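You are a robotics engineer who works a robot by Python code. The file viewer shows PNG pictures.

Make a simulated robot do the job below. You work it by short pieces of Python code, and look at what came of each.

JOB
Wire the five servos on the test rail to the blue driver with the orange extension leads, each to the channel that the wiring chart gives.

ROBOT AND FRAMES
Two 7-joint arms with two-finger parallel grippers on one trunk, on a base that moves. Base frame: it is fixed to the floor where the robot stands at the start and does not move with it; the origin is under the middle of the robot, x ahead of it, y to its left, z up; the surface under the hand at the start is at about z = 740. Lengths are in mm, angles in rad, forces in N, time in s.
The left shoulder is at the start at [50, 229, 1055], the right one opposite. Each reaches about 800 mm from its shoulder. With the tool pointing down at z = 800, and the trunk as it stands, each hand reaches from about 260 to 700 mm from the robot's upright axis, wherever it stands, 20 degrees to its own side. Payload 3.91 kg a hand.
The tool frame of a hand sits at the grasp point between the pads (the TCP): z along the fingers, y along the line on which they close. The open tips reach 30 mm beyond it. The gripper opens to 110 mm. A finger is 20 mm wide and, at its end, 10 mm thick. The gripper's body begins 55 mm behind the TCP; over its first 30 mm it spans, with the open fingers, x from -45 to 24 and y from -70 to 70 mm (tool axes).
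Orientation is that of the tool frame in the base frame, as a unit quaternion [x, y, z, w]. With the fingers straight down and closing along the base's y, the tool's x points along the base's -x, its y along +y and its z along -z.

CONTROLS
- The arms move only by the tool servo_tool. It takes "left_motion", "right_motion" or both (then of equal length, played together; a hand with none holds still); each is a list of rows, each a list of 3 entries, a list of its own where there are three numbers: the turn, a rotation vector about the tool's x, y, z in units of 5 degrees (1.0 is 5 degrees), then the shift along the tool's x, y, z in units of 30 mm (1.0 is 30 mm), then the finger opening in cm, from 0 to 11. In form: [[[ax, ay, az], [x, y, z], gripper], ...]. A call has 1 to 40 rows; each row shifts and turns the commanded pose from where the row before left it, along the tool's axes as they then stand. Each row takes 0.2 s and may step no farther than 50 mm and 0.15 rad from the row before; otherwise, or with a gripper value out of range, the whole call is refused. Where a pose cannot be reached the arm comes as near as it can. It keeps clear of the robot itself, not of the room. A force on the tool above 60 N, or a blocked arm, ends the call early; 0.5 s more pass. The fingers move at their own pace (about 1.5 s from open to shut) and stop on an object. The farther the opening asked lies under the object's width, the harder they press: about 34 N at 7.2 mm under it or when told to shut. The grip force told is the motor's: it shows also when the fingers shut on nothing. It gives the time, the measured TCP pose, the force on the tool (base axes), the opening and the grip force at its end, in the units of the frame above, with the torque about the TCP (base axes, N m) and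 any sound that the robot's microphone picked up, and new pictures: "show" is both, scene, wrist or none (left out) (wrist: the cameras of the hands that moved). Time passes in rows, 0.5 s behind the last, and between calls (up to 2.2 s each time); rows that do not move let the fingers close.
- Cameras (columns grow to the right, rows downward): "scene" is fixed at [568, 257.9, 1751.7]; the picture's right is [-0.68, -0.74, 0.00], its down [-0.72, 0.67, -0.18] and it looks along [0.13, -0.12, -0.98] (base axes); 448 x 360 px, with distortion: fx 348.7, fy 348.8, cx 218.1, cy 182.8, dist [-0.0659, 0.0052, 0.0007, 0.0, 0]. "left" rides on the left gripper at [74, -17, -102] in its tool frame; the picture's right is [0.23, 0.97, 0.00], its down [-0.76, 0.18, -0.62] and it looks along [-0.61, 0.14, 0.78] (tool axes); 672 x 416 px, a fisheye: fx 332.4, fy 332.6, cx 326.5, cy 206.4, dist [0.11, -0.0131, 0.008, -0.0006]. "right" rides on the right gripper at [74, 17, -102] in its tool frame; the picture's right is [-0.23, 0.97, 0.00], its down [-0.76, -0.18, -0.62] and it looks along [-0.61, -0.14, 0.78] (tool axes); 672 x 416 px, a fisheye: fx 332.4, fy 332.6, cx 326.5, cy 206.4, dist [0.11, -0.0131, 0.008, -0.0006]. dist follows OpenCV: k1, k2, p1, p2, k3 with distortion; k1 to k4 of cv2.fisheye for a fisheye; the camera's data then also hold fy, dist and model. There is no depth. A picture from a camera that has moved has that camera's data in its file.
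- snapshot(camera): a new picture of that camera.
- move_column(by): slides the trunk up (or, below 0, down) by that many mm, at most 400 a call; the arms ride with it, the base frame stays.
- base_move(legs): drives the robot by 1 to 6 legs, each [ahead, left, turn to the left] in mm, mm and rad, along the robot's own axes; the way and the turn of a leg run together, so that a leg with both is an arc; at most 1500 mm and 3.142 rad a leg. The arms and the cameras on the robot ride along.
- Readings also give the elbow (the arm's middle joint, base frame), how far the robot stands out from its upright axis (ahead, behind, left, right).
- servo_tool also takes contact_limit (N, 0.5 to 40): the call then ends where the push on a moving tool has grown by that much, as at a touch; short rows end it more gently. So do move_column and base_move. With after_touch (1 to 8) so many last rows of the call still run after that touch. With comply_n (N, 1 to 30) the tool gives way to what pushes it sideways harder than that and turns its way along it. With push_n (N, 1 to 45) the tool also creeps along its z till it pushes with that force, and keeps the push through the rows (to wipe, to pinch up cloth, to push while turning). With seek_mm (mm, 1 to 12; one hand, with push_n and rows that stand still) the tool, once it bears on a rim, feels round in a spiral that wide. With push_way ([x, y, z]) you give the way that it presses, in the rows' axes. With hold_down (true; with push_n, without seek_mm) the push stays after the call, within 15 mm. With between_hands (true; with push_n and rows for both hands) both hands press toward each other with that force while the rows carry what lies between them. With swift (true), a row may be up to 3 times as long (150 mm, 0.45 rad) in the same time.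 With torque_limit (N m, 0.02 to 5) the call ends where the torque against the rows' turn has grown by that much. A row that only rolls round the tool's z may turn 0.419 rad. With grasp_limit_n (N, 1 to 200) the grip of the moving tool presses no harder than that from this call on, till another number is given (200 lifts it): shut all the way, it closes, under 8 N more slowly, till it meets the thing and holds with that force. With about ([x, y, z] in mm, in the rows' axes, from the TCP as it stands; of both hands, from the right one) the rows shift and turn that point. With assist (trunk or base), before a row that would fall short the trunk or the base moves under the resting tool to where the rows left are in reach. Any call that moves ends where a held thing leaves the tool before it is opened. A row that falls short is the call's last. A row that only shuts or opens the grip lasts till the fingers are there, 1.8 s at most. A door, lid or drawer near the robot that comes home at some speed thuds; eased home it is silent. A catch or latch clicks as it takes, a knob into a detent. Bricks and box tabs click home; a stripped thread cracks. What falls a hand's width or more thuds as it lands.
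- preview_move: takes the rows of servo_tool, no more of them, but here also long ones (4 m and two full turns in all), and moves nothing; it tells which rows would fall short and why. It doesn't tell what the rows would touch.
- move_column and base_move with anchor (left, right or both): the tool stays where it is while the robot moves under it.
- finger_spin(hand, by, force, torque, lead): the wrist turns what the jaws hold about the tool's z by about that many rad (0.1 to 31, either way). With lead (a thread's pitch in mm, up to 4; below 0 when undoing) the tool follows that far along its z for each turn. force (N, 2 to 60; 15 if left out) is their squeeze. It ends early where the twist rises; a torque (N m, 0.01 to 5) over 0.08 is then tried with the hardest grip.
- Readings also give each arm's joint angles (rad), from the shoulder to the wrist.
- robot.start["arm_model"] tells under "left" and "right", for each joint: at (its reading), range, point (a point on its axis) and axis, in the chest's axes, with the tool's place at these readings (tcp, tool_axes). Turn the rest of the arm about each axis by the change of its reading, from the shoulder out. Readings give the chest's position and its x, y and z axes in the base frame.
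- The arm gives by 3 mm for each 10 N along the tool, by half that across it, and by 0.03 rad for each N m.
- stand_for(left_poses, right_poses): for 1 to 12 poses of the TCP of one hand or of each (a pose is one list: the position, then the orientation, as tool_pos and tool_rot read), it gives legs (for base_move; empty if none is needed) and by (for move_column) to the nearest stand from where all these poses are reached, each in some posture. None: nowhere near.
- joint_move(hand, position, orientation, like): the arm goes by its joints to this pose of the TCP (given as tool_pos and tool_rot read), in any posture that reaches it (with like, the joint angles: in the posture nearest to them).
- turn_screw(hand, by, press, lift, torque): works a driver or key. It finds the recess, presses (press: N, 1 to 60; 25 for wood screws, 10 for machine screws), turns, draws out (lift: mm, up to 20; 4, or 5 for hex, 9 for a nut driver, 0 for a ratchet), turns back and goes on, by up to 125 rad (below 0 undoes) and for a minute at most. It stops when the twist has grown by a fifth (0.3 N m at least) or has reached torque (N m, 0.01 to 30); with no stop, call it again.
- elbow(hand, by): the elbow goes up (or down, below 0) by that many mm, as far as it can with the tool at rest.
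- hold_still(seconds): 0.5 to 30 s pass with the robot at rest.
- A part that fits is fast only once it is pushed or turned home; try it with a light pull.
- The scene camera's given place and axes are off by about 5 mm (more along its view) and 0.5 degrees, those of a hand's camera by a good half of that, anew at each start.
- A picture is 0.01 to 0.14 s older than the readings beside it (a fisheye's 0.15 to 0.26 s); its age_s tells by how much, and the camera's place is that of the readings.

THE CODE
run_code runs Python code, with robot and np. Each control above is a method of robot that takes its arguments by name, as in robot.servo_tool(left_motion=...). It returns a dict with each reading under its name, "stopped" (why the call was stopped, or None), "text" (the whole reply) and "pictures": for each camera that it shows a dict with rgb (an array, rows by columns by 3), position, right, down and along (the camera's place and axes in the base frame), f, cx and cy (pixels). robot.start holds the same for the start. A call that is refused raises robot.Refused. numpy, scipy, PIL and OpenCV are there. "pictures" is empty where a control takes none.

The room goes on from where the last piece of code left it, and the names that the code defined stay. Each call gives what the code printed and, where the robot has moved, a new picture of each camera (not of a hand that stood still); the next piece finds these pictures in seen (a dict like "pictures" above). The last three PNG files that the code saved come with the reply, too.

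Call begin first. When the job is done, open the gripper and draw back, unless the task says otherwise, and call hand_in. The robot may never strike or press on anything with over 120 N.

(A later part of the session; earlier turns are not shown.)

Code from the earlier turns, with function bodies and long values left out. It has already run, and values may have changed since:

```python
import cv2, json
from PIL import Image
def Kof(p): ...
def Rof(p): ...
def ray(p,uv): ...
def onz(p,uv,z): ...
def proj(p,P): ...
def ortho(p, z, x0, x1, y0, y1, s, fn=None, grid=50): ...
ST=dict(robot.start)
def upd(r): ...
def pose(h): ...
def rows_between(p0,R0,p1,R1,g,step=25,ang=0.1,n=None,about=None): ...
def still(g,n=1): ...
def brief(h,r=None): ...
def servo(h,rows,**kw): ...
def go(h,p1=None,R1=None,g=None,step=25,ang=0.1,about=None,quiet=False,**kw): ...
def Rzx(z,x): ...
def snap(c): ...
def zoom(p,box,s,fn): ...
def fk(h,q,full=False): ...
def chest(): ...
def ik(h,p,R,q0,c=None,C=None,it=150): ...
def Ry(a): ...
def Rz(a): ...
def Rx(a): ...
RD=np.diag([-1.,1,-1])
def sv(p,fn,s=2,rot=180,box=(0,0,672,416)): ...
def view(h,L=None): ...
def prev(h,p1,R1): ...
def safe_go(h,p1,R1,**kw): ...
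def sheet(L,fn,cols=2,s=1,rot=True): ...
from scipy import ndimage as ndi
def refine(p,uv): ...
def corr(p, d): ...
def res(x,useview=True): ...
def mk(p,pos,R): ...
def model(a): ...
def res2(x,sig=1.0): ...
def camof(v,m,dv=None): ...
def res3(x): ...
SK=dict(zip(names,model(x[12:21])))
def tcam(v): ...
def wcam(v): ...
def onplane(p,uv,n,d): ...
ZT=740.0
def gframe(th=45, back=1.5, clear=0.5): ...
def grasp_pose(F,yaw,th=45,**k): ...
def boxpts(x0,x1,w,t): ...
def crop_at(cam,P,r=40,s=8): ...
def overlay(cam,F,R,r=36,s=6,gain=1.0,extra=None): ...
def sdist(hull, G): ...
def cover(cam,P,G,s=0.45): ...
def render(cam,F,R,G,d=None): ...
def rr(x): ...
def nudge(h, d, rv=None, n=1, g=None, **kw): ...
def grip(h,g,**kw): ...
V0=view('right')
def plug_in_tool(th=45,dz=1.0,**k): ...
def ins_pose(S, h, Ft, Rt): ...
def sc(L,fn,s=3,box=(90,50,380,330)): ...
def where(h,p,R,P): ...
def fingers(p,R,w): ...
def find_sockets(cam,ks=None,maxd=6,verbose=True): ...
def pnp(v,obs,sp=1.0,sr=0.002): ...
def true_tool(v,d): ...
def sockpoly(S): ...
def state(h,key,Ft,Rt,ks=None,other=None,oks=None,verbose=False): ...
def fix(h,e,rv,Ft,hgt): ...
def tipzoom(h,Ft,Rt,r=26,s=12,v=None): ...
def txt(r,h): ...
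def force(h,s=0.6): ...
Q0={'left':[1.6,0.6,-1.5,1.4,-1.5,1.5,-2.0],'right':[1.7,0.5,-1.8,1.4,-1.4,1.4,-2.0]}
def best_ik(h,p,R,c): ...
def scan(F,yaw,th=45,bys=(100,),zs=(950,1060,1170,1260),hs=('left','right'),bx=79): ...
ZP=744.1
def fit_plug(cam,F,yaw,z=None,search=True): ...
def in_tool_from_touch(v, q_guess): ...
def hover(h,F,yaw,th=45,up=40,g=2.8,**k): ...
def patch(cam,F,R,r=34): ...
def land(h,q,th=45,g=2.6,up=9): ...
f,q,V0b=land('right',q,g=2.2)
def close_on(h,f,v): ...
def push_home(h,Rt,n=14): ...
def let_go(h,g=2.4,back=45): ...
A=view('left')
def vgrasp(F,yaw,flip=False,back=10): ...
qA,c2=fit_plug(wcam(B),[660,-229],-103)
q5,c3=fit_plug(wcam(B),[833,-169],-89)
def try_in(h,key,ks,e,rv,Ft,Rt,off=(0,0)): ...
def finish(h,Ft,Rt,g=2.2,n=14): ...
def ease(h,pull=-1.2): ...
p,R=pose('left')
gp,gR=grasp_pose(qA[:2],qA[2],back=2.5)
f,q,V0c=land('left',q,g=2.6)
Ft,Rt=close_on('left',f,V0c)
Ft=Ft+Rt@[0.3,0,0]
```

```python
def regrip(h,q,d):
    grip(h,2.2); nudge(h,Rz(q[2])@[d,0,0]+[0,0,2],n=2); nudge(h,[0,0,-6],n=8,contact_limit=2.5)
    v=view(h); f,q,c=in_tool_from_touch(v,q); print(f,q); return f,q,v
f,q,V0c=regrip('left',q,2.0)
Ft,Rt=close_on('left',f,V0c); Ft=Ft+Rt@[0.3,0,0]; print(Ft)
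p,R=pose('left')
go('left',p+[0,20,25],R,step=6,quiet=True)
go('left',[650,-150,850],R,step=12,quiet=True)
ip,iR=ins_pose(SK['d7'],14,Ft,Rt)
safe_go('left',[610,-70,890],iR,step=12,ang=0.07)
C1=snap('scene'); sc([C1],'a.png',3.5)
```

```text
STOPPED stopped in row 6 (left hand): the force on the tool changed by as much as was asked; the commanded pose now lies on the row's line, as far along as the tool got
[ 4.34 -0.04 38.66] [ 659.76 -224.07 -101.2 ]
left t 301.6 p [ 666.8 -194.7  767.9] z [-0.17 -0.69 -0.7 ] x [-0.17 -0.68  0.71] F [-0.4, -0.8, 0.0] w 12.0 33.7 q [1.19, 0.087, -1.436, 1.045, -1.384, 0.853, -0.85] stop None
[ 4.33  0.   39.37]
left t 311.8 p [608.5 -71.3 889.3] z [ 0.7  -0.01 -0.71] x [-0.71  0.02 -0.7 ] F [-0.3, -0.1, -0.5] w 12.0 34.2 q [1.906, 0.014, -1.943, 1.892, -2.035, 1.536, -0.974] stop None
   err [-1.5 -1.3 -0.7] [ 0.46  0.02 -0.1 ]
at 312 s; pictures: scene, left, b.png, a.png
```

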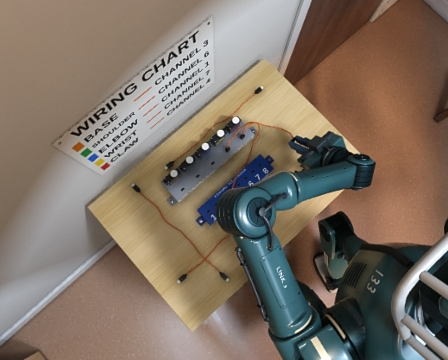

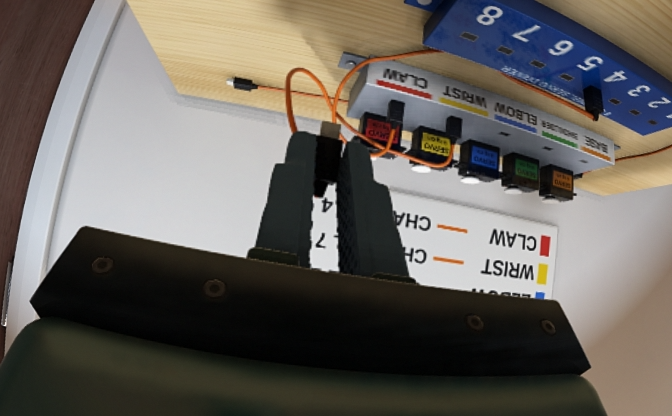

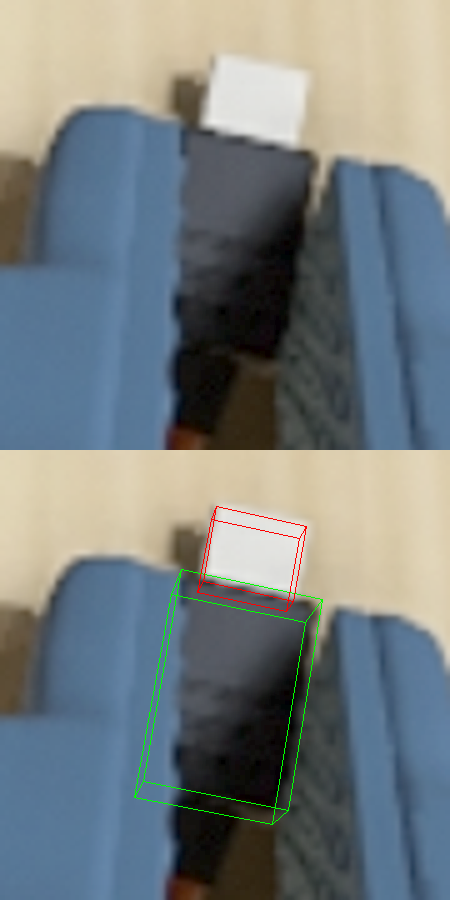

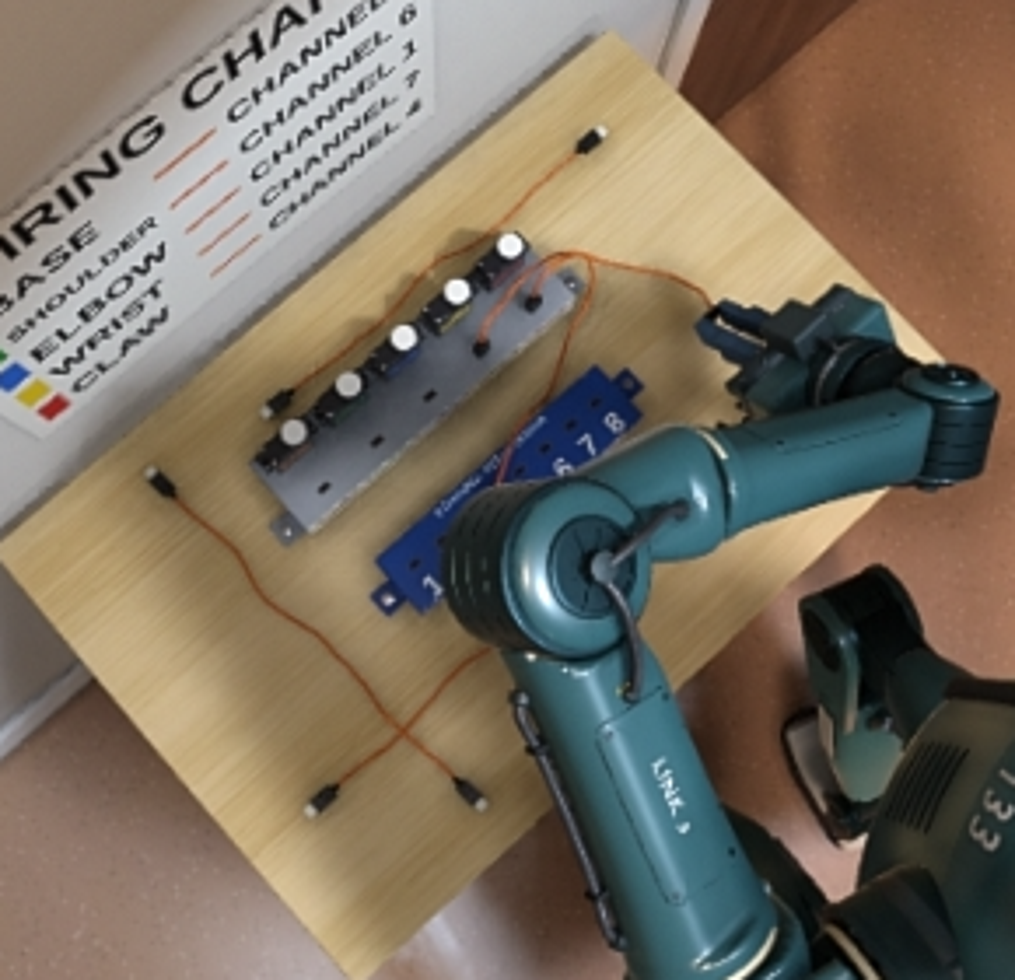

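```python
safe_go('left',ip+[10,-30,55],iR,step=10,quiet=True)
safe_go('left',ip+[4,0,15],iR,step=8,quiet=True)
safe_go('left',ip,iR,step=4)
e,rv=state('left','d7',Ft,Rt,ks=['d1','d2','d3','d5','d6','d7','d8'],verbose=True)
```

```text
left t 317.2 p [630.   38.8 803.7] z [ 0.7  -0.02 -0.71] x [-0.71  0.02 -0.7 ] F [-0.8, -0.1, -0.5] w 12.0 33.7 q [1.801, 0.276, -2.211, 2.14, -2.368, 1.438, -0.82] stop None
   err [0.37 0.16 0.67] [-0.16  0.13 -0.11]
d1 [597.54 184.92] [1.44 1.76] 0.97 True
d2 [567.57 174.63] [1.09 1.8 ] 0.87 True
d3 [532.52 163.19] [1.21 1.91] 0.89 True
d5 [444.75 137.13] [1.92 2.42] 0.76 True
d6 [391.83 123.12] [0.26 2.1 ] 0.74 True
d7 [334.02 109.2 ] [2.84 3.21] 0.47 False
d8 [273.37  96.1 ] [0.46 2.27] 0.63 True
pnp [ 0.42 -0.46 -1.25] [ 0.03 -0.   -0.07] rms 0.32905449113826507
['d1', 'd2', 'd3', 'd5', 'd6', 'd8'] tip-socket [ 0.7  -0.55  6.06] turn needed [ 0.17 -0.13  0.07]
at 318 s; pictures: scene, left, a.png
```

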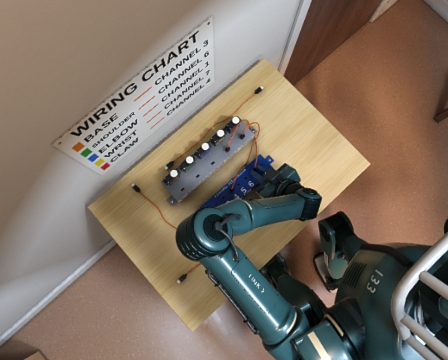

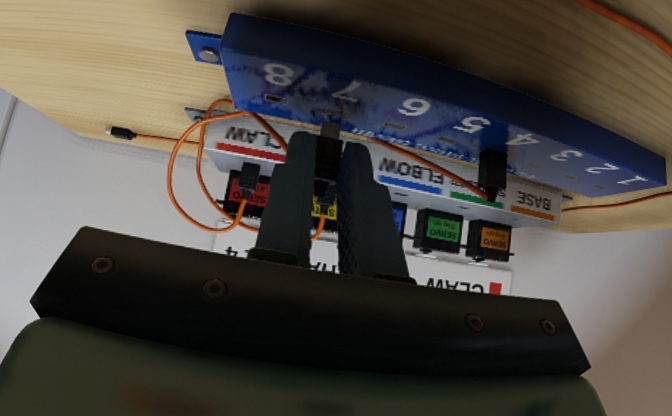

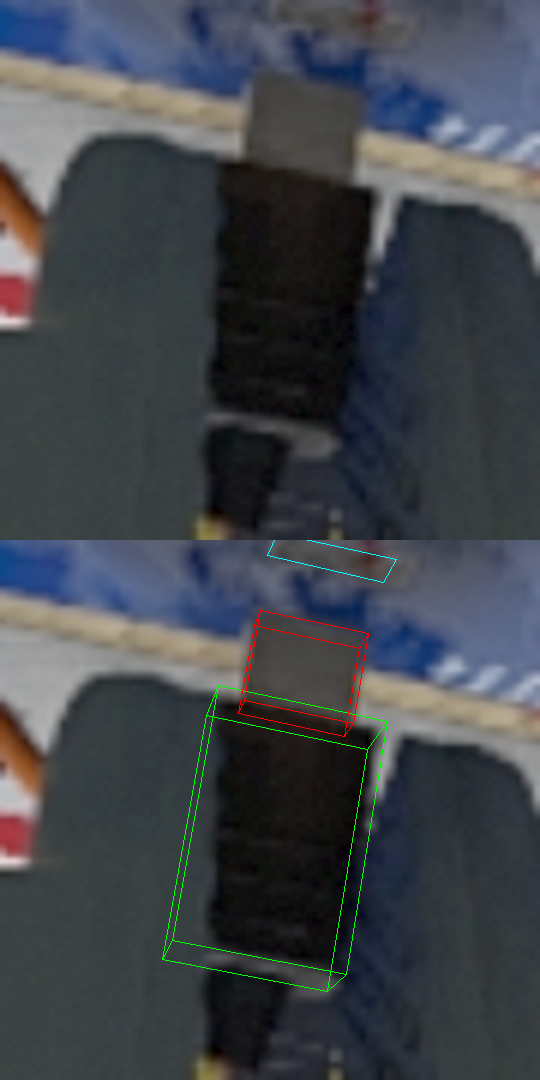

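```python
e,rv=try_in('left','d7',['d1','d2','d3','d5','d6','d7','d8'],e,rv,Ft,Rt,off=(0,0.1))
Image.open('a.png').save('c.png')
if e[2]<-1.3: finish('left',Ft,Rt)
```

```text
pnp [-0.53  0.49 -1.08] [-0.02  0.01 -0.01] rms 0.16327328694088014
['d1', 'd2', 'd3', 'd5', 'd6'] tip-socket [-1.48 -1.36  2.44] turn needed [-0.19  0.12  0.09]
STOPPED stopped in row 11 (left hand): the force on the tool changed by as much as was asked; the commanded pose now lies on the row's line, as far along as the tool got
[ 0.2  1.5 -4.5]
pnp [-0.68 -1.26  0.83] [-0.08  0.   -0.07] rms 0.23974477895700166
['d1', 'd2', 'd3', 'd8'] tip-socket [ 0.52  0.53 -1.09] turn needed [-0.01  0.48  0.2 ]
at 324 s; pictures: scene, left, a.png, c.png
```

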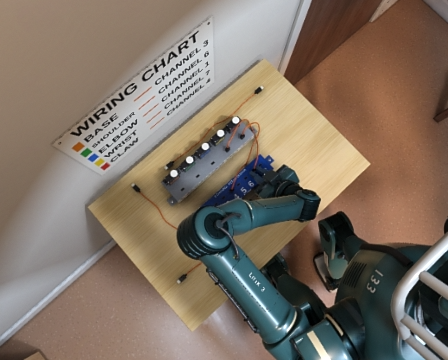

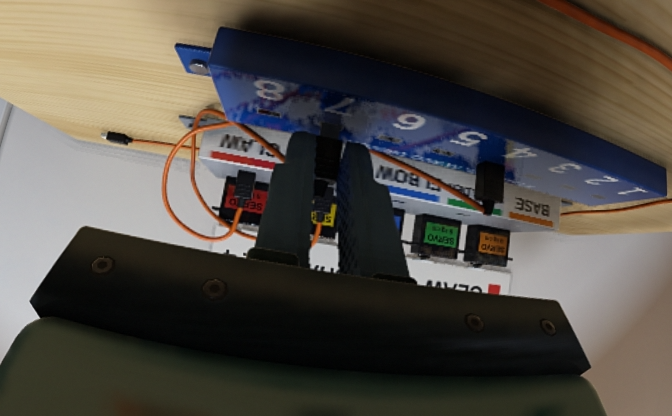

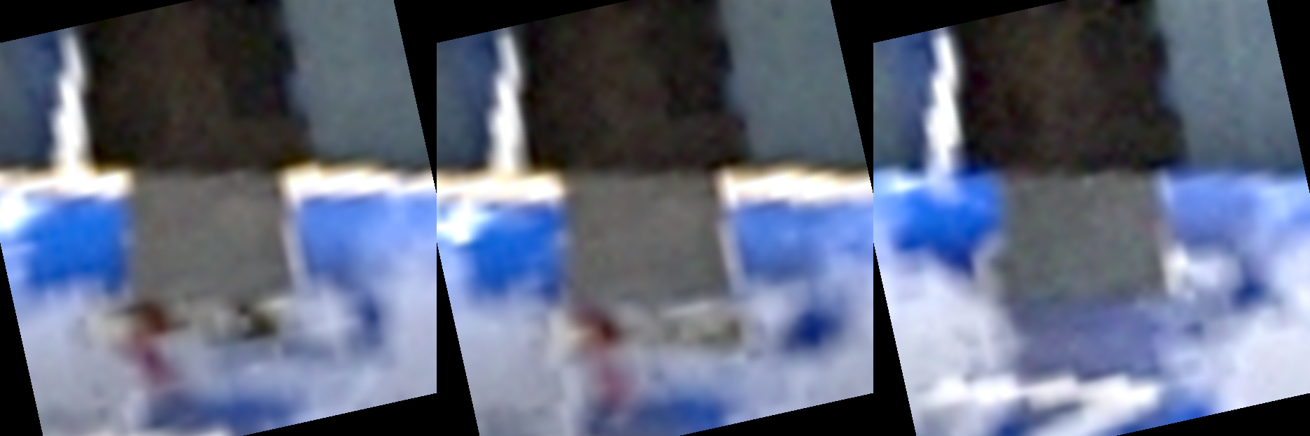

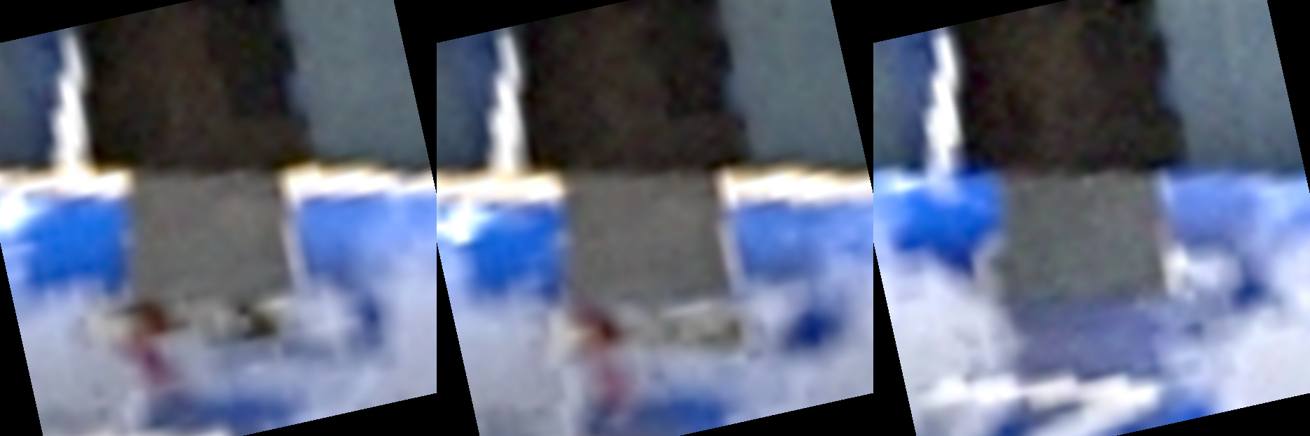

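```python
ok=push_home('left',Rt,6); z0=tipzoom('left',Ft,Rt); e,rv=state('left','d7',Ft,Rt,ks=['d1','d2','d3','d5','d6','d8']); sheet([z0],'a.png',cols=1)
```

```text
sank [ 0.3 -0.2 -2. ] F [0.5, 0.0, 4.8]
pnp [-1.3  -1.22  0.24] [-0.2   0.01 -0.4 ] rms 0.440241303468796
['d1', 'd2', 'd3', 'd6', 'd8'] tip-socket [ 0.02  0.27 -3.79] turn needed [0.09 0.23 0.27]
at 327 s; pictures: scene, a.png
```

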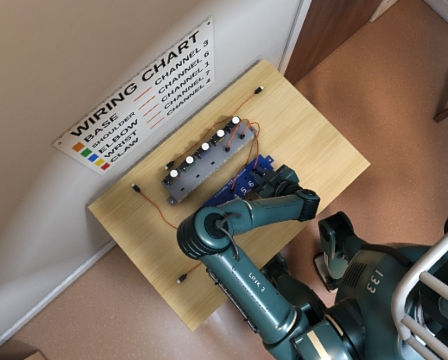

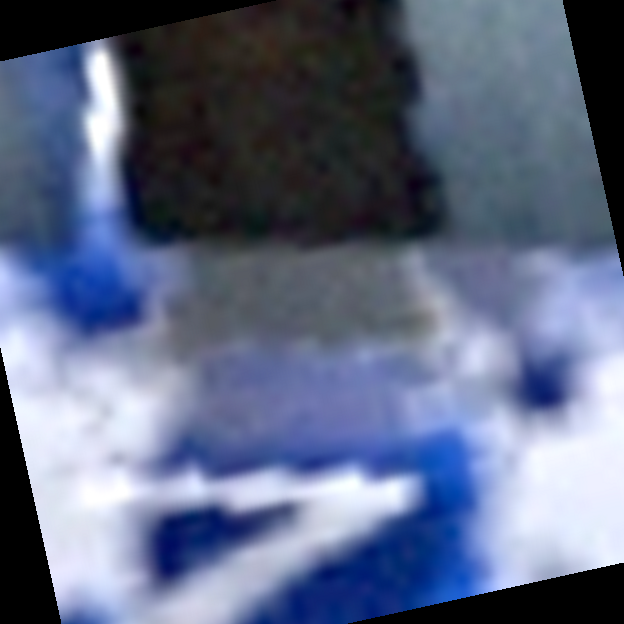

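```python
finish('left',Ft,Rt)
```

```text
heard: snap
sank [-2.2 -1.  -3.5] F [-1.4, 2.3, 12.5]
pull [ 1.3  0.9 -2. ] rose [ 0.4 -0.1  0.4]
[-0.7  0.   0.6]
at 339 s; pictures: scene, left, b.png, a.png
```

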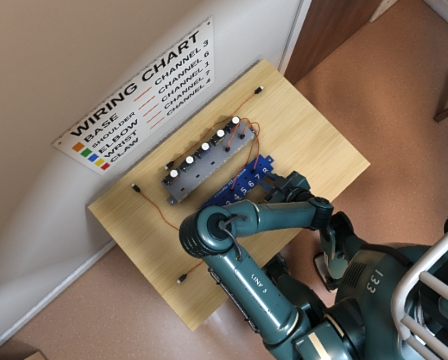

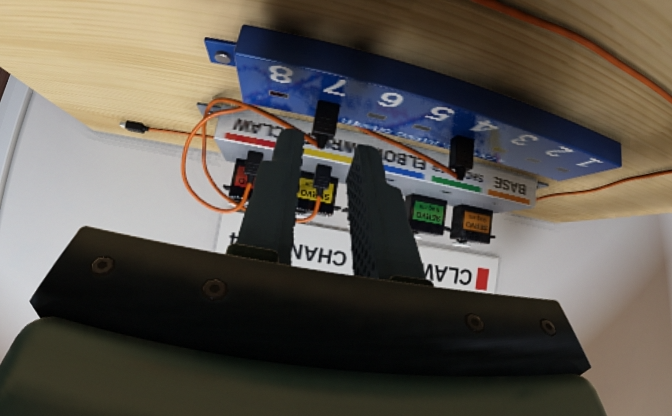

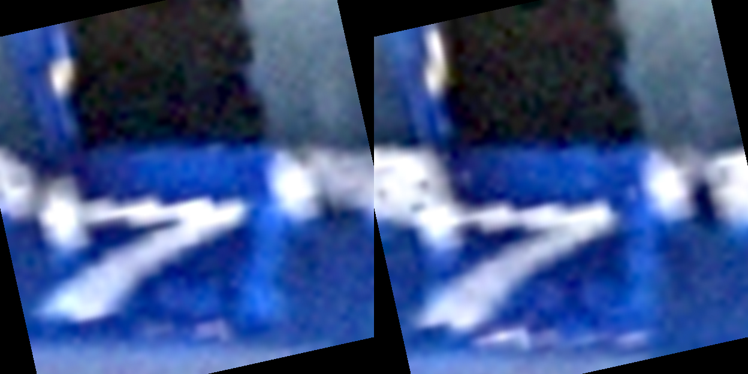

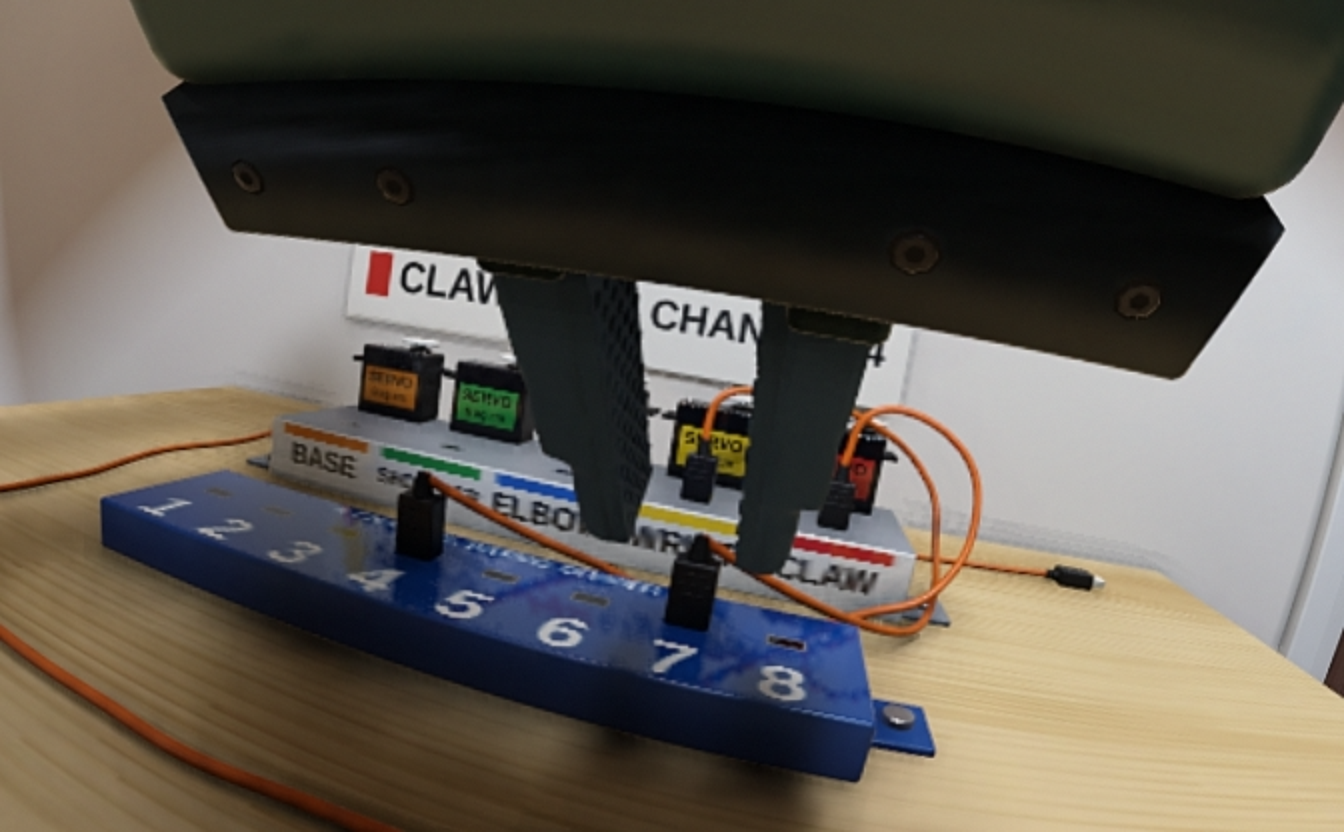

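```python
p,R=pose('left'); go('left',p+[-10,0,90],R,step=15,quiet=True)
def scan2(h,F,yaw,stands,th=45,up=0):
    p,R=grasp_pose(F,yaw,th); p=p+[0,0,up]
    for (bx,by,hd,z) in stands:
        C=Rz(np.degrees(hd)); best=None
        for j7 in(-2.2,-0.5,1.2):
            q0=np.array(Q0[h]);q0[6]=j7
            q,e,m=ik(h,p,R,q0,np.array([bx,by,z],float),C,it=80)
            if e<2e-3 and(best is None or m>best[1]): best=(q,m)
        print((bx,by,hd,z),None if best is None else (np.round(best[0],2),round(best[1],2)))
print(ST['chest position'])
scan2('left',q5[:2],-89,[(187,65,-0.26,1050),(187,65,-0.26,960),(215,65,-0.35,1000),(215,65,-0.45,1000),(230,80,-0.5,1020),(200,40,-0.5,1020)])
v=seen['right'] if 'right' in seen else None
safe_go('right',[330,-330,930],Rz(30)@RD,quiet=True)
Bv=view('right'); sv(Bv,'a.png',2)
```

```text
[189.2, 65.6, 1054.0]
(187, 65, -0.26, 1050) None
(187, 65, -0.26, 960) (array([ 1.43, -0.03, -1.33,  0.4 , -1.18,  1.07, -1.07]), np.float64(0.36))
(215, 65, -0.35, 1000) (array([ 1.32,  0.29, -1.4 ,  0.91, -1.28,  0.89, -0.81]), np.float64(0.69))
(215, 65, -0.45, 1000) (array([ 1.31,  0.48, -1.41,  1.09, -1.31,  0.84, -0.71]), np.float64(0.89))
(230, 80, -0.5, 1020) (array([ 1.28,  0.54, -1.44,  1.17, -1.36,  0.76, -0.63]), np.float64(0.94))
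(200, 40, -0.5, 1020) (array([ 1.26,  0.61, -1.4 ,  1.12, -1.27,  0.82, -0.78]), np.float64(1.01))
NOT OK right hand would fall short: row 11, 12 (row 11: joint 4, 6, 7 at its end (1 is at the shoulder); short by 4.0 mm and 0.052 rad; another posture of the arm reaches the last pose; with assist the robot looks for a place from which the rows are in reach)
at 341 s; pictures: scene, left, a.png
```

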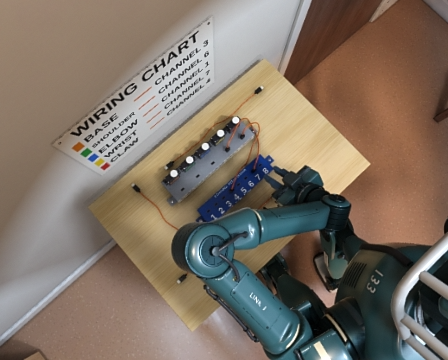

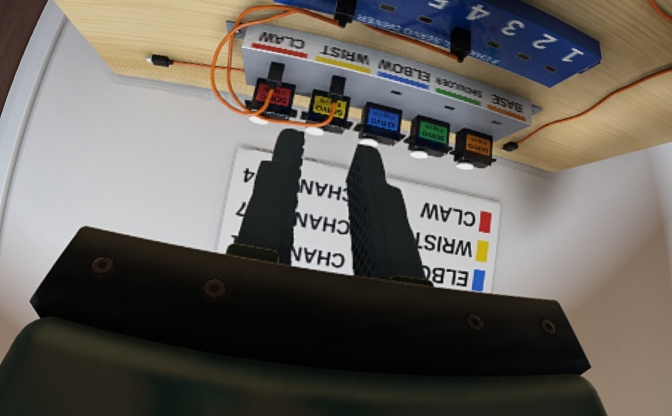

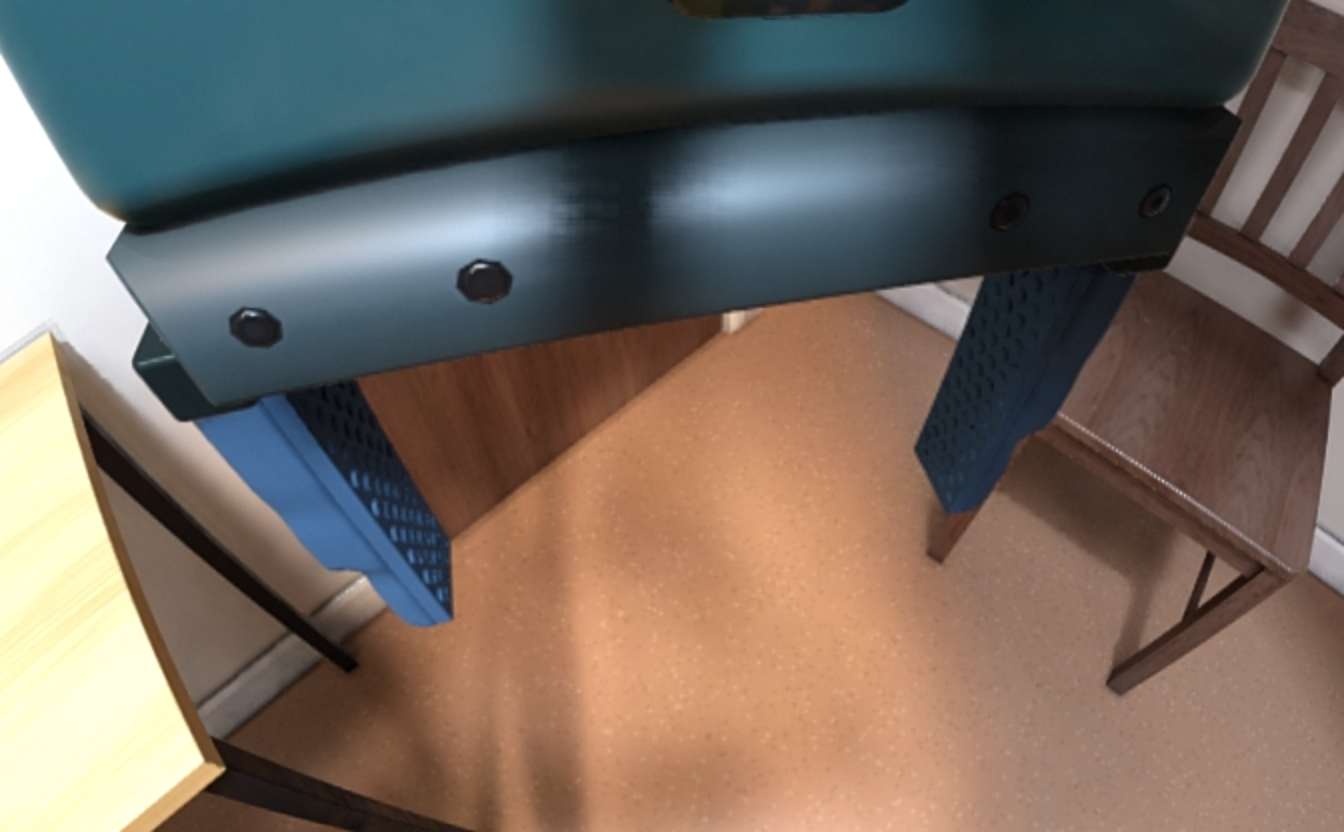

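```python
C=snap('scene'); zoom(C,(270,130,410,300),6,'a.png')
# knee from the earlier downward picture of the left camera (base then at 81, 99)
for z in(380,430,480): print(z,onz(A,[(288,212),(338,216),(312,219)],z)-[81,99,0], onz(C,[(321,216),(340,211)],z))
print(onz(wcam(Bv),[(671-352/2,415-667/2)],0), onz(wcam(Bv),[(671-215/2,415-742/2),(671-218/2,415-795/2)],700))
```

```text
380 [[200.91 100.69 380.  ]
 [190.95 206.37 380.  ]
 [206.99 152.41 380.  ]] [[ 381.18 -123.25  380.  ]
 [ 343.16 -193.55  380.  ]]
430 [[214.24  99.41 430.  ]
 [205.02 197.19 430.  ]
 [219.86 147.26 430.  ]] [[ 387.99 -109.36  430.  ]
 [ 351.36 -177.09  430.  ]]
480 [[227.56  98.12 480.  ]
 [219.09 188.01 480.  ]
 [232.73 142.11 480.  ]] [[ 394.8   -95.47  480.  ]
 [ 359.55 -160.64  480.  ]]
[ 851.46 -220.81    0.  ] [[ 458.9  -235.83  700.  ]
 [ 431.11 -221.8   700.  ]]
at 341 s; pictures: a.png
```

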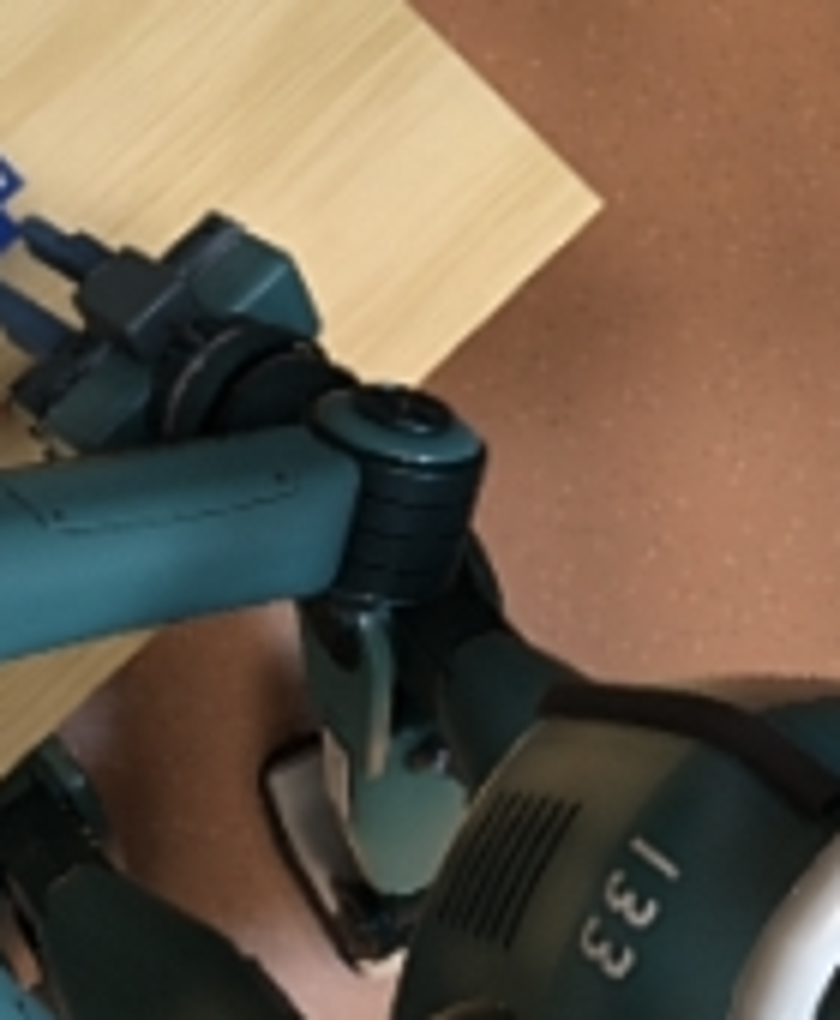

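```python
safe_go('left',[640,40,960],Rz(60)@RD,g=2.8,quiet=True)
r=upd(robot.base_move(legs=[[27,7,-0.19]],contact_limit=15)); print(r['stopped'],ST['robot x, y, heading'],ST['chest position'],ST['stands out'])
gp,gR=grasp_pose(q5[:2],-89,back=2.5)
print(prev('left',gp+[-60,0,150],gR)); print(prev('left',gp,gR))
safe_go('left',gp+[-60,0,150],gR)
safe_go('left',gp+[0,0,100],gR)
v=view('left'); sv(v,'a.png',2,rot=0); print(ST['left_elbow'],ST['chest position'])
```

```text
None [220.2, 61.9, -0.449] [215.0, 63.3, 1052.4] [502.0, 295.0, 425.0, 575.0]
every row is in reach
every row is in reach
left t 348.6 p [ 773.1 -135.8  917.7] z [ 0.01 -0.7  -0.71] x [ 0.01 -0.71  0.7 ] F [-0.9, -0.1, -0.8] w 27.5 0.0 q [1.56, 0.621, -1.553, 1.466, -1.333, 0.829, -0.356] stop None
   err [ 1.23  1.99 -1.08] [ 0.21 -0.06 -0.1 ]
left t 349.8 p [ 830.7 -138.8  870.8] z [ 0.01 -0.7  -0.71] x [ 0.01 -0.71  0.7 ] F [-0.7, 0.3, -0.2] w 27.5 0.0 q [1.44, 0.517, -1.494, 1.145, -1.236, 0.862, -0.654] stop None
   err [-1.17 -1.01  2.02] [ 0.18 -0.09 -0.17]
[670.8, 249.4, 1015.6] [214.8, 63.2, 1052.4]
at 350 s; pictures: scene, right, left, a.png
```

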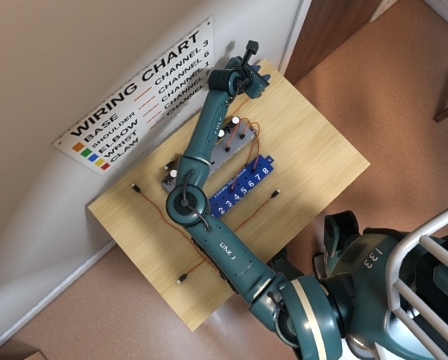

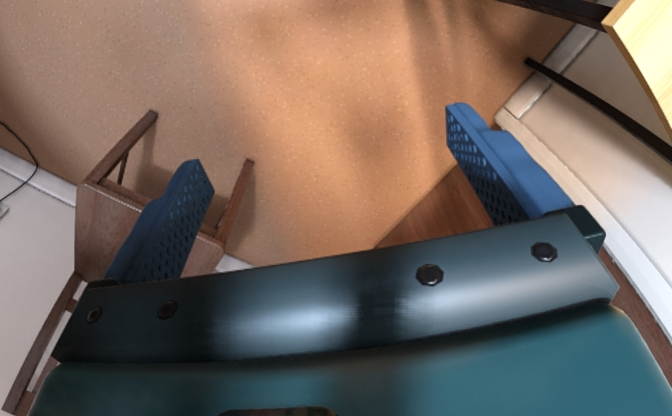

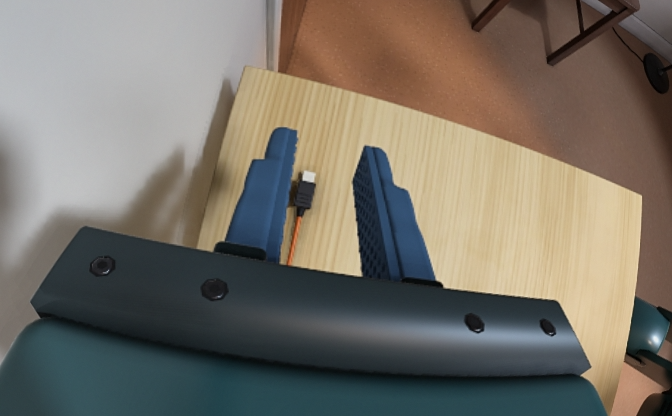

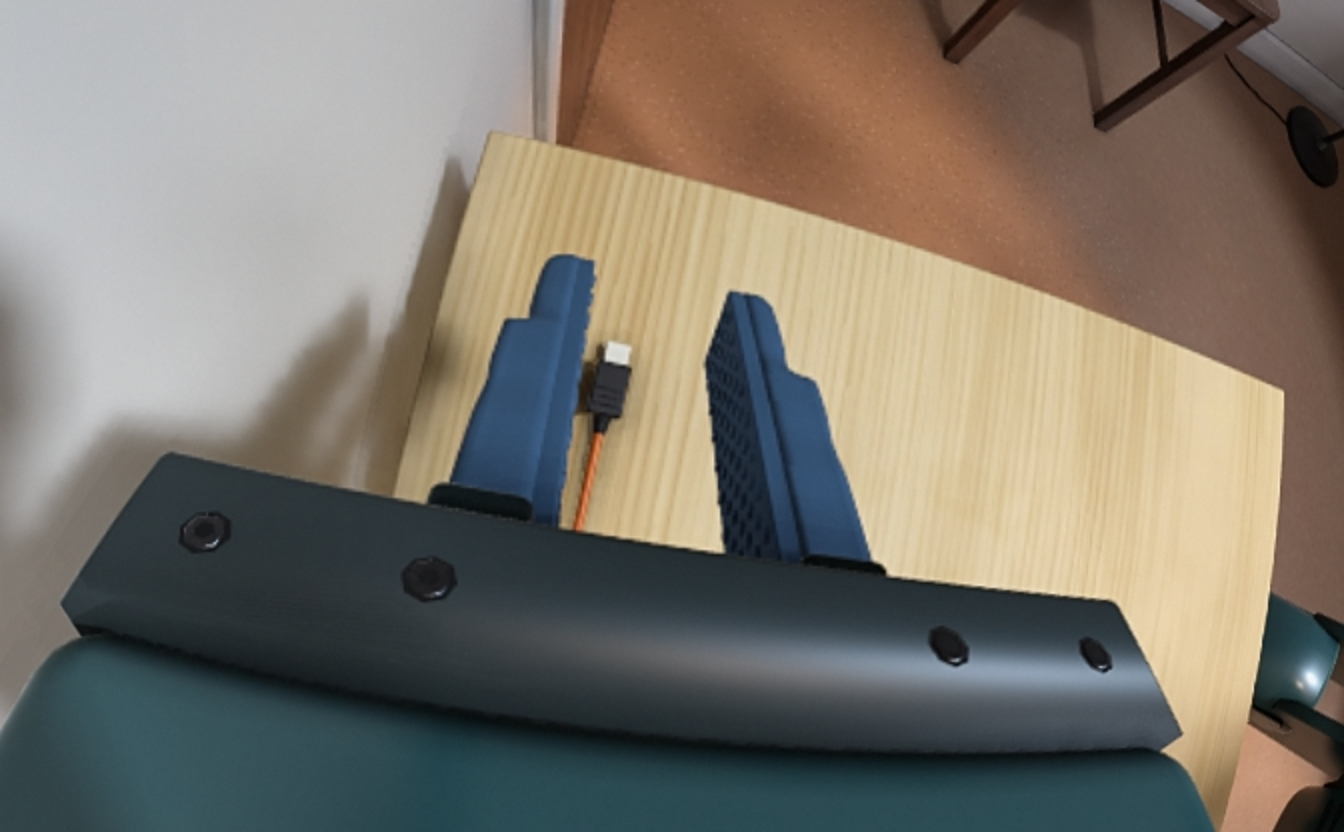

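```python
gp,gR=grasp_pose(q5[:2],-89,th=42,back=2.5)
go('left',gp+[0,0,45],gR,step=8,quiet=True,contact_limit=5)
v=view('left'); q,c=fit_plug(wcam(v),q5[:2],-89); print(q,c)
gp,gR=grasp_pose(q[:2],-89,th=42,back=2.5)
r=go('left',gp+[0,0,10],gR,step=3,contact_limit=4)
if not r['stopped']: f,q,V0c=land('left',[q[0],q[1],-89],th=42,g=2.6)
```

```text
[ 830.41 -165.9   -95.98] 189.17853817932195
left t 356.3 p [ 830.2 -136.6  778.9] z [ 0.01 -0.67 -0.74] x [ 0.01 -0.74  0.67] F [-0.3, 0.3, -0.4] w 27.5 0.0 q [1.302, 0.457, -1.517, 1.038, -1.262, 0.789, -0.756] stop None
   err [ 0.31 -0.7  -0.59] [-0.02 -0.09 -0.1 ]
plug [ 830.09 -165.59  -89.89] 520.0529176115559
STOPPED stopped in row 10 (left hand): the force on the tool changed by as much as was asked; the commanded pose now lies on the row's line, as far along as the tool got
corner z 739.719488125377 F [-0.5, 0.3, -0.6]
plug [ 831.35 -165.75  -79.28] 671.9756987897956 in tool [ 5.52 -0.4  38.47] yaw err -10.331450218501674
at 361 s; pictures: scene, left, a.png
```

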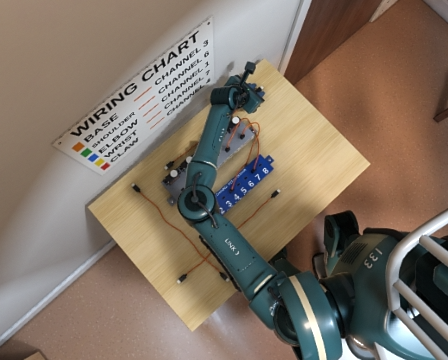

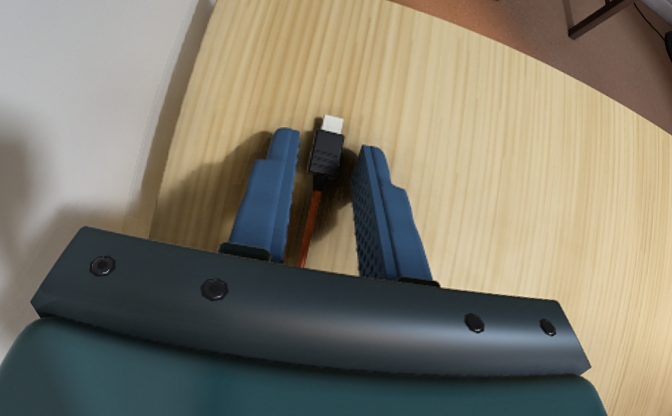

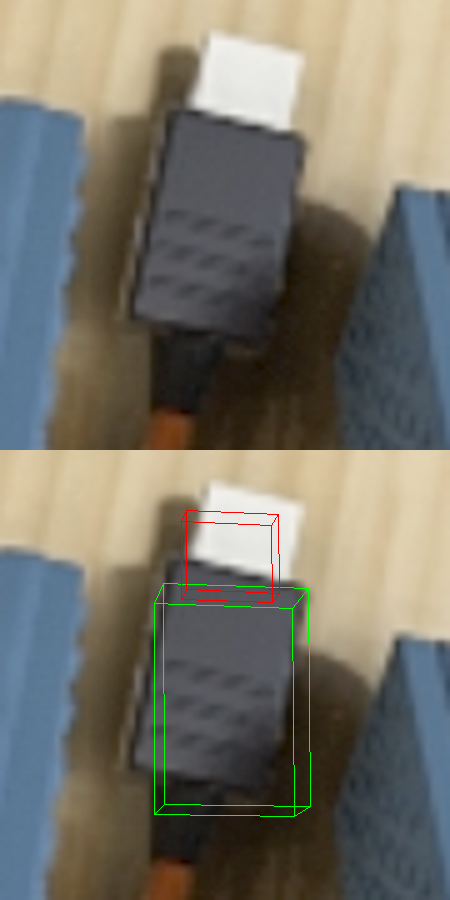

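```python
def tip_centre(cam,P,r=16):
    c=proj(cam,P)[0]; u,v=int(c[0])-r,int(c[1])-r; I=cam['rgb'][v:v+2*r,u:u+2*r].astype(np.float32)
    I=cv2.resize(I,None,fx=4,fy=4,interpolation=cv2.INTER_CUBIC); m=I.min(2); hi=np.percentile(m[4*r-16:4*r+16,4*r-16:4*r+16],80)
    bg=np.percentile(np.r_[m[:8].ravel()],70); lab,n=ndi.label(m>(hi+bg)/2)
    l=np.bincount(lab[4*r-16:4*r+16,4*r-16:4*r+16].ravel(),minlength=2)[1:].argmax()+1; yy,xx=np.nonzero(lab==l)
    return np.array([u+(xx.mean()+.5)/4-.5,v+(yy.mean()+.5)/4-.5]),len(xx)/16
def in_tool_tip(v,q,l2=4.3):
    p,R=v['tool']; dz=ZT-(p+R@[-10,0,30])[2]; v2=dict(v); v2['tool']=(p+[0,0,dz],R); cam=wcam(v2)
    d=R[:,2].copy(); d[2]=0; d/=np.linalg.norm(d)
    uv,ar=tip_centre(cam,np.array([q[0],q[1],ZP+1.7])+4*d); T=onz(cam,[uv],ZP+1.7); F=T-l2*d; F[2]=ZP
    return R.T@(F-v2['tool'][0]),ar
print(in_tool_tip(V0,[499.5,201.6]),'used [3.53,-1.49,37.76]'); print(in_tool_tip(V0b,[593.6,172]),'used [4.83 .14 38.92]')
f,ar=in_tool_tip(V0c,q); print(f,ar,'design',plug_in_tool(42,0.6,back=2.5)[0])
grip('left',2.2); nudge('left',[0,-1.3,2],n=2); nudge('left',[0,0,-6],n=8,contact_limit=2.5); V0c=view('left'); f,ar=in_tool_tip(V0c,q); print(f,ar)
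Ft,Rt=close_on('left',f,V0c); print(Ft)
```

```text
(array([ 3.85, -1.55, 38.07]), 269.75) used [3.53,-1.49,37.76]
(array([ 5.22,  0.13, 39.32]), 265.125) used [4.83 .14 38.92]
[ 6.81  0.08 39.63] 282.9375 design [ 5.65  0.   38.57]
STOPPED stopped in row 6 (left hand): the force on the tool changed by as much as was asked; the commanded pose now lies on the row's line, as far along as the tool got
[ 5.68  0.4  38.6 ] 281.8125
left t 366.8 p [ 830.3 -135.4  768.1] z [-0.   -0.67 -0.74] x [-0.   -0.74  0.67] F [0.0, -0.4, -0.4] w 11.7 34.2 q [1.279, 0.44, -1.503, 1.002, -1.25, 0.796, -0.806] stop None
[ 5.49  0.   39.1 ]
at 367 s; pictures: scene, left, b.png
```

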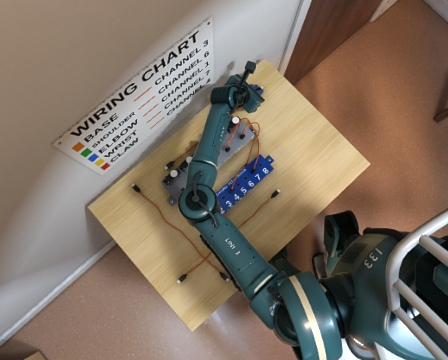

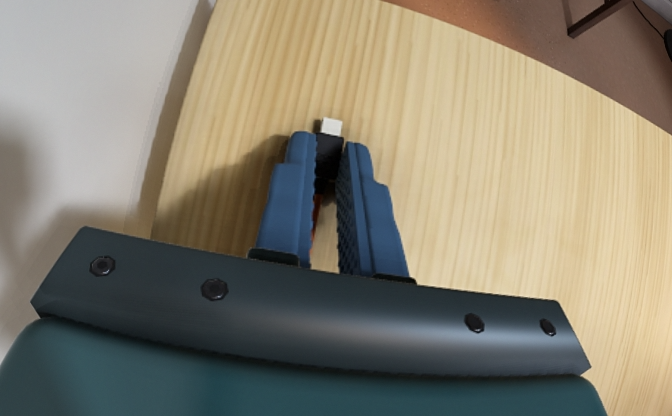

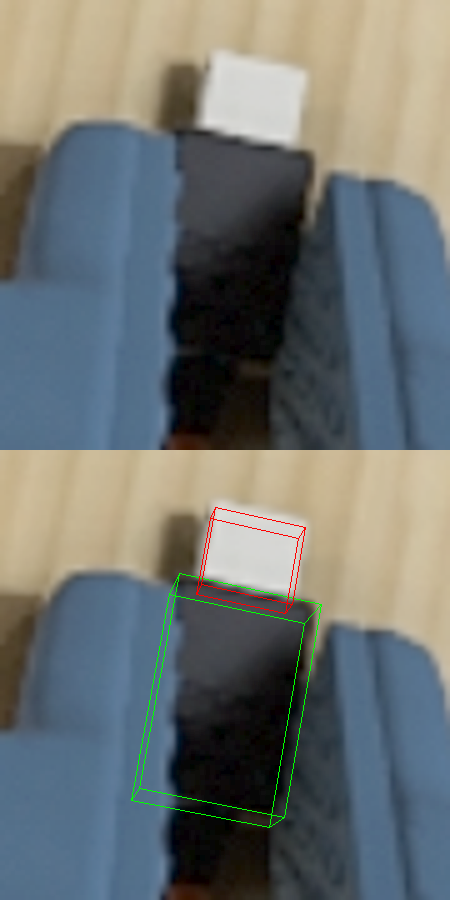

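```python
p,R=pose('left')
go('left',[830,-120,830],R,step=10,quiet=True,contact_limit=5)
safe_go('left',[830,-30,950],R,step=15,quiet=True)
r=upd(robot.move_column(by=60)); 
safe_go('left',[830,110,1050],R,step=15,quiet=True)
r=upd(robot.move_column(by=90)); brief('left')
C0=snap('scene')
safe_go('left',[832,170,1180],R,step=10,quiet=True,contact_limit=4)
safe_go('left',[832,175,1260],R,step=10,contact_limit=4)
C1=snap('scene'); sheet([C0['rgb'],C1['rgb']],'a.png',s=1.5)
```

```text
left t 378.2 p [ 830.3  110.9 1065.4] z [ 0.   -0.67 -0.74] x [-0.   -0.74  0.67] F [-0.3, 0.8, 0.0] w 11.7 33.5 q [1.625, 1.141, -1.391, 1.48, -1.054, 1.272, -0.801] stop the arm was blocked (the scanner: something stands in the trunk's way); the commanded pose is now the measured one
left t 387.6 p [ 831.1  175.8 1258.9] z [ 0.   -0.67 -0.74] x [-0.   -0.74  0.67] F [0.8, -0.3, -0.2] w 11.7 33.9 q [2.004, 0.983, -1.271, 1.049, -1.054, 1.796, -0.763] stop None
   err [-0.9  0.8 -1.1] [-0.03 -0.12  0.13]
at 388 s; pictures: scene, right, left, a.png
```

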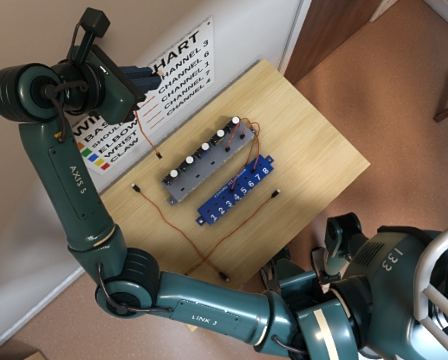

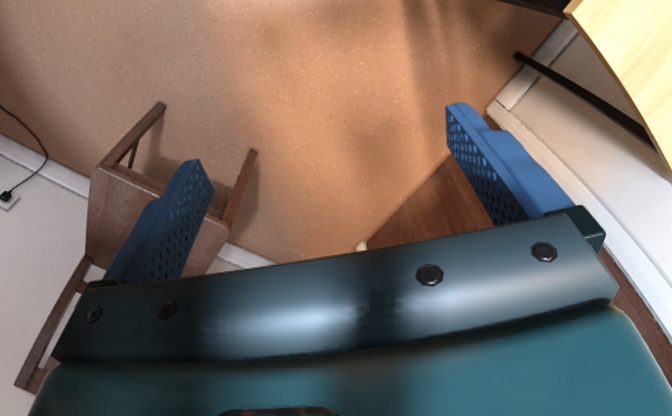

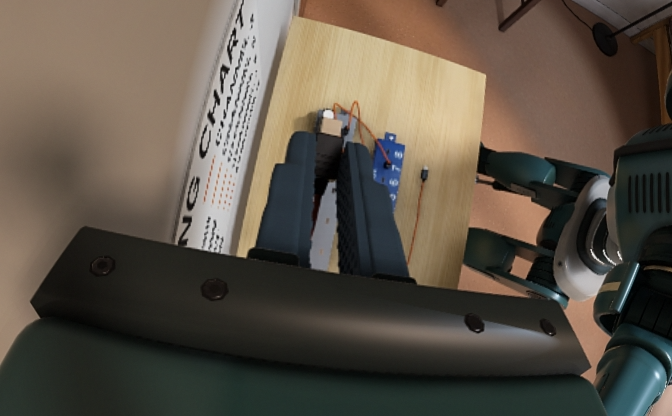

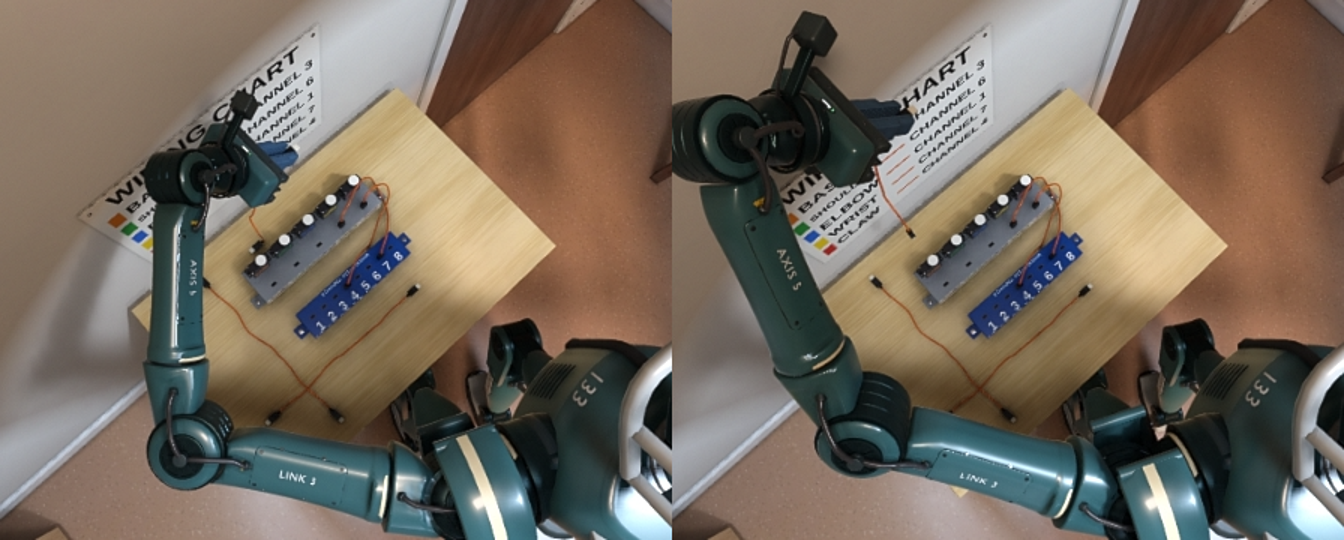

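```python
p,R=pose('left')
safe_go('left',[720,150,1270],R,step=10,quiet=True)
print(ST['chest position'])
r=upd(robot.move_column(by=-60,anchor='left')); print(r['stopped'],ST['chest position']); brief('left')
hd=ST['robot x, y, heading'][2]
d=Rz(-np.degrees(hd))@np.array([150-ST['robot x, y, heading'][0],110-ST['robot x, y, heading'][1],0])
r=upd(robot.base_move(legs=[[d[0],d[1],0],[0,0,-hd]],contact_limit=15)); print(r['stopped'],ST['robot x, y, heading'],ST['chest position']); brief('left')
```

```text
[216.6, 63.6, 1127.0]
None [215.2, 63.7, 1069.5]
left t 392.0 p [ 719.8  150.6 1273. ] z [ 0.   -0.67 -0.74] x [-0.   -0.74  0.67] F [0.0, 0.5, -0.1] w 11.7 34.3 q [2.157, 1.023, -1.196, 1.368, -0.949, 1.82, -0.374] stop None
None [142.3, 109.7, 0.01] [147.1, 111.1, 1069.5]
left t 398.1 p [ 560.1  410.7 1271.5] z [ 0.29 -0.6  -0.74] x [ 0.33 -0.67  0.67] F [0.0, -0.1, -0.2] w 11.7 33.9 q [2.157, 1.023, -1.196, 1.367, -0.949, 1.82, -0.372] stop None
at 398 s; pictures: scene, right, left
```

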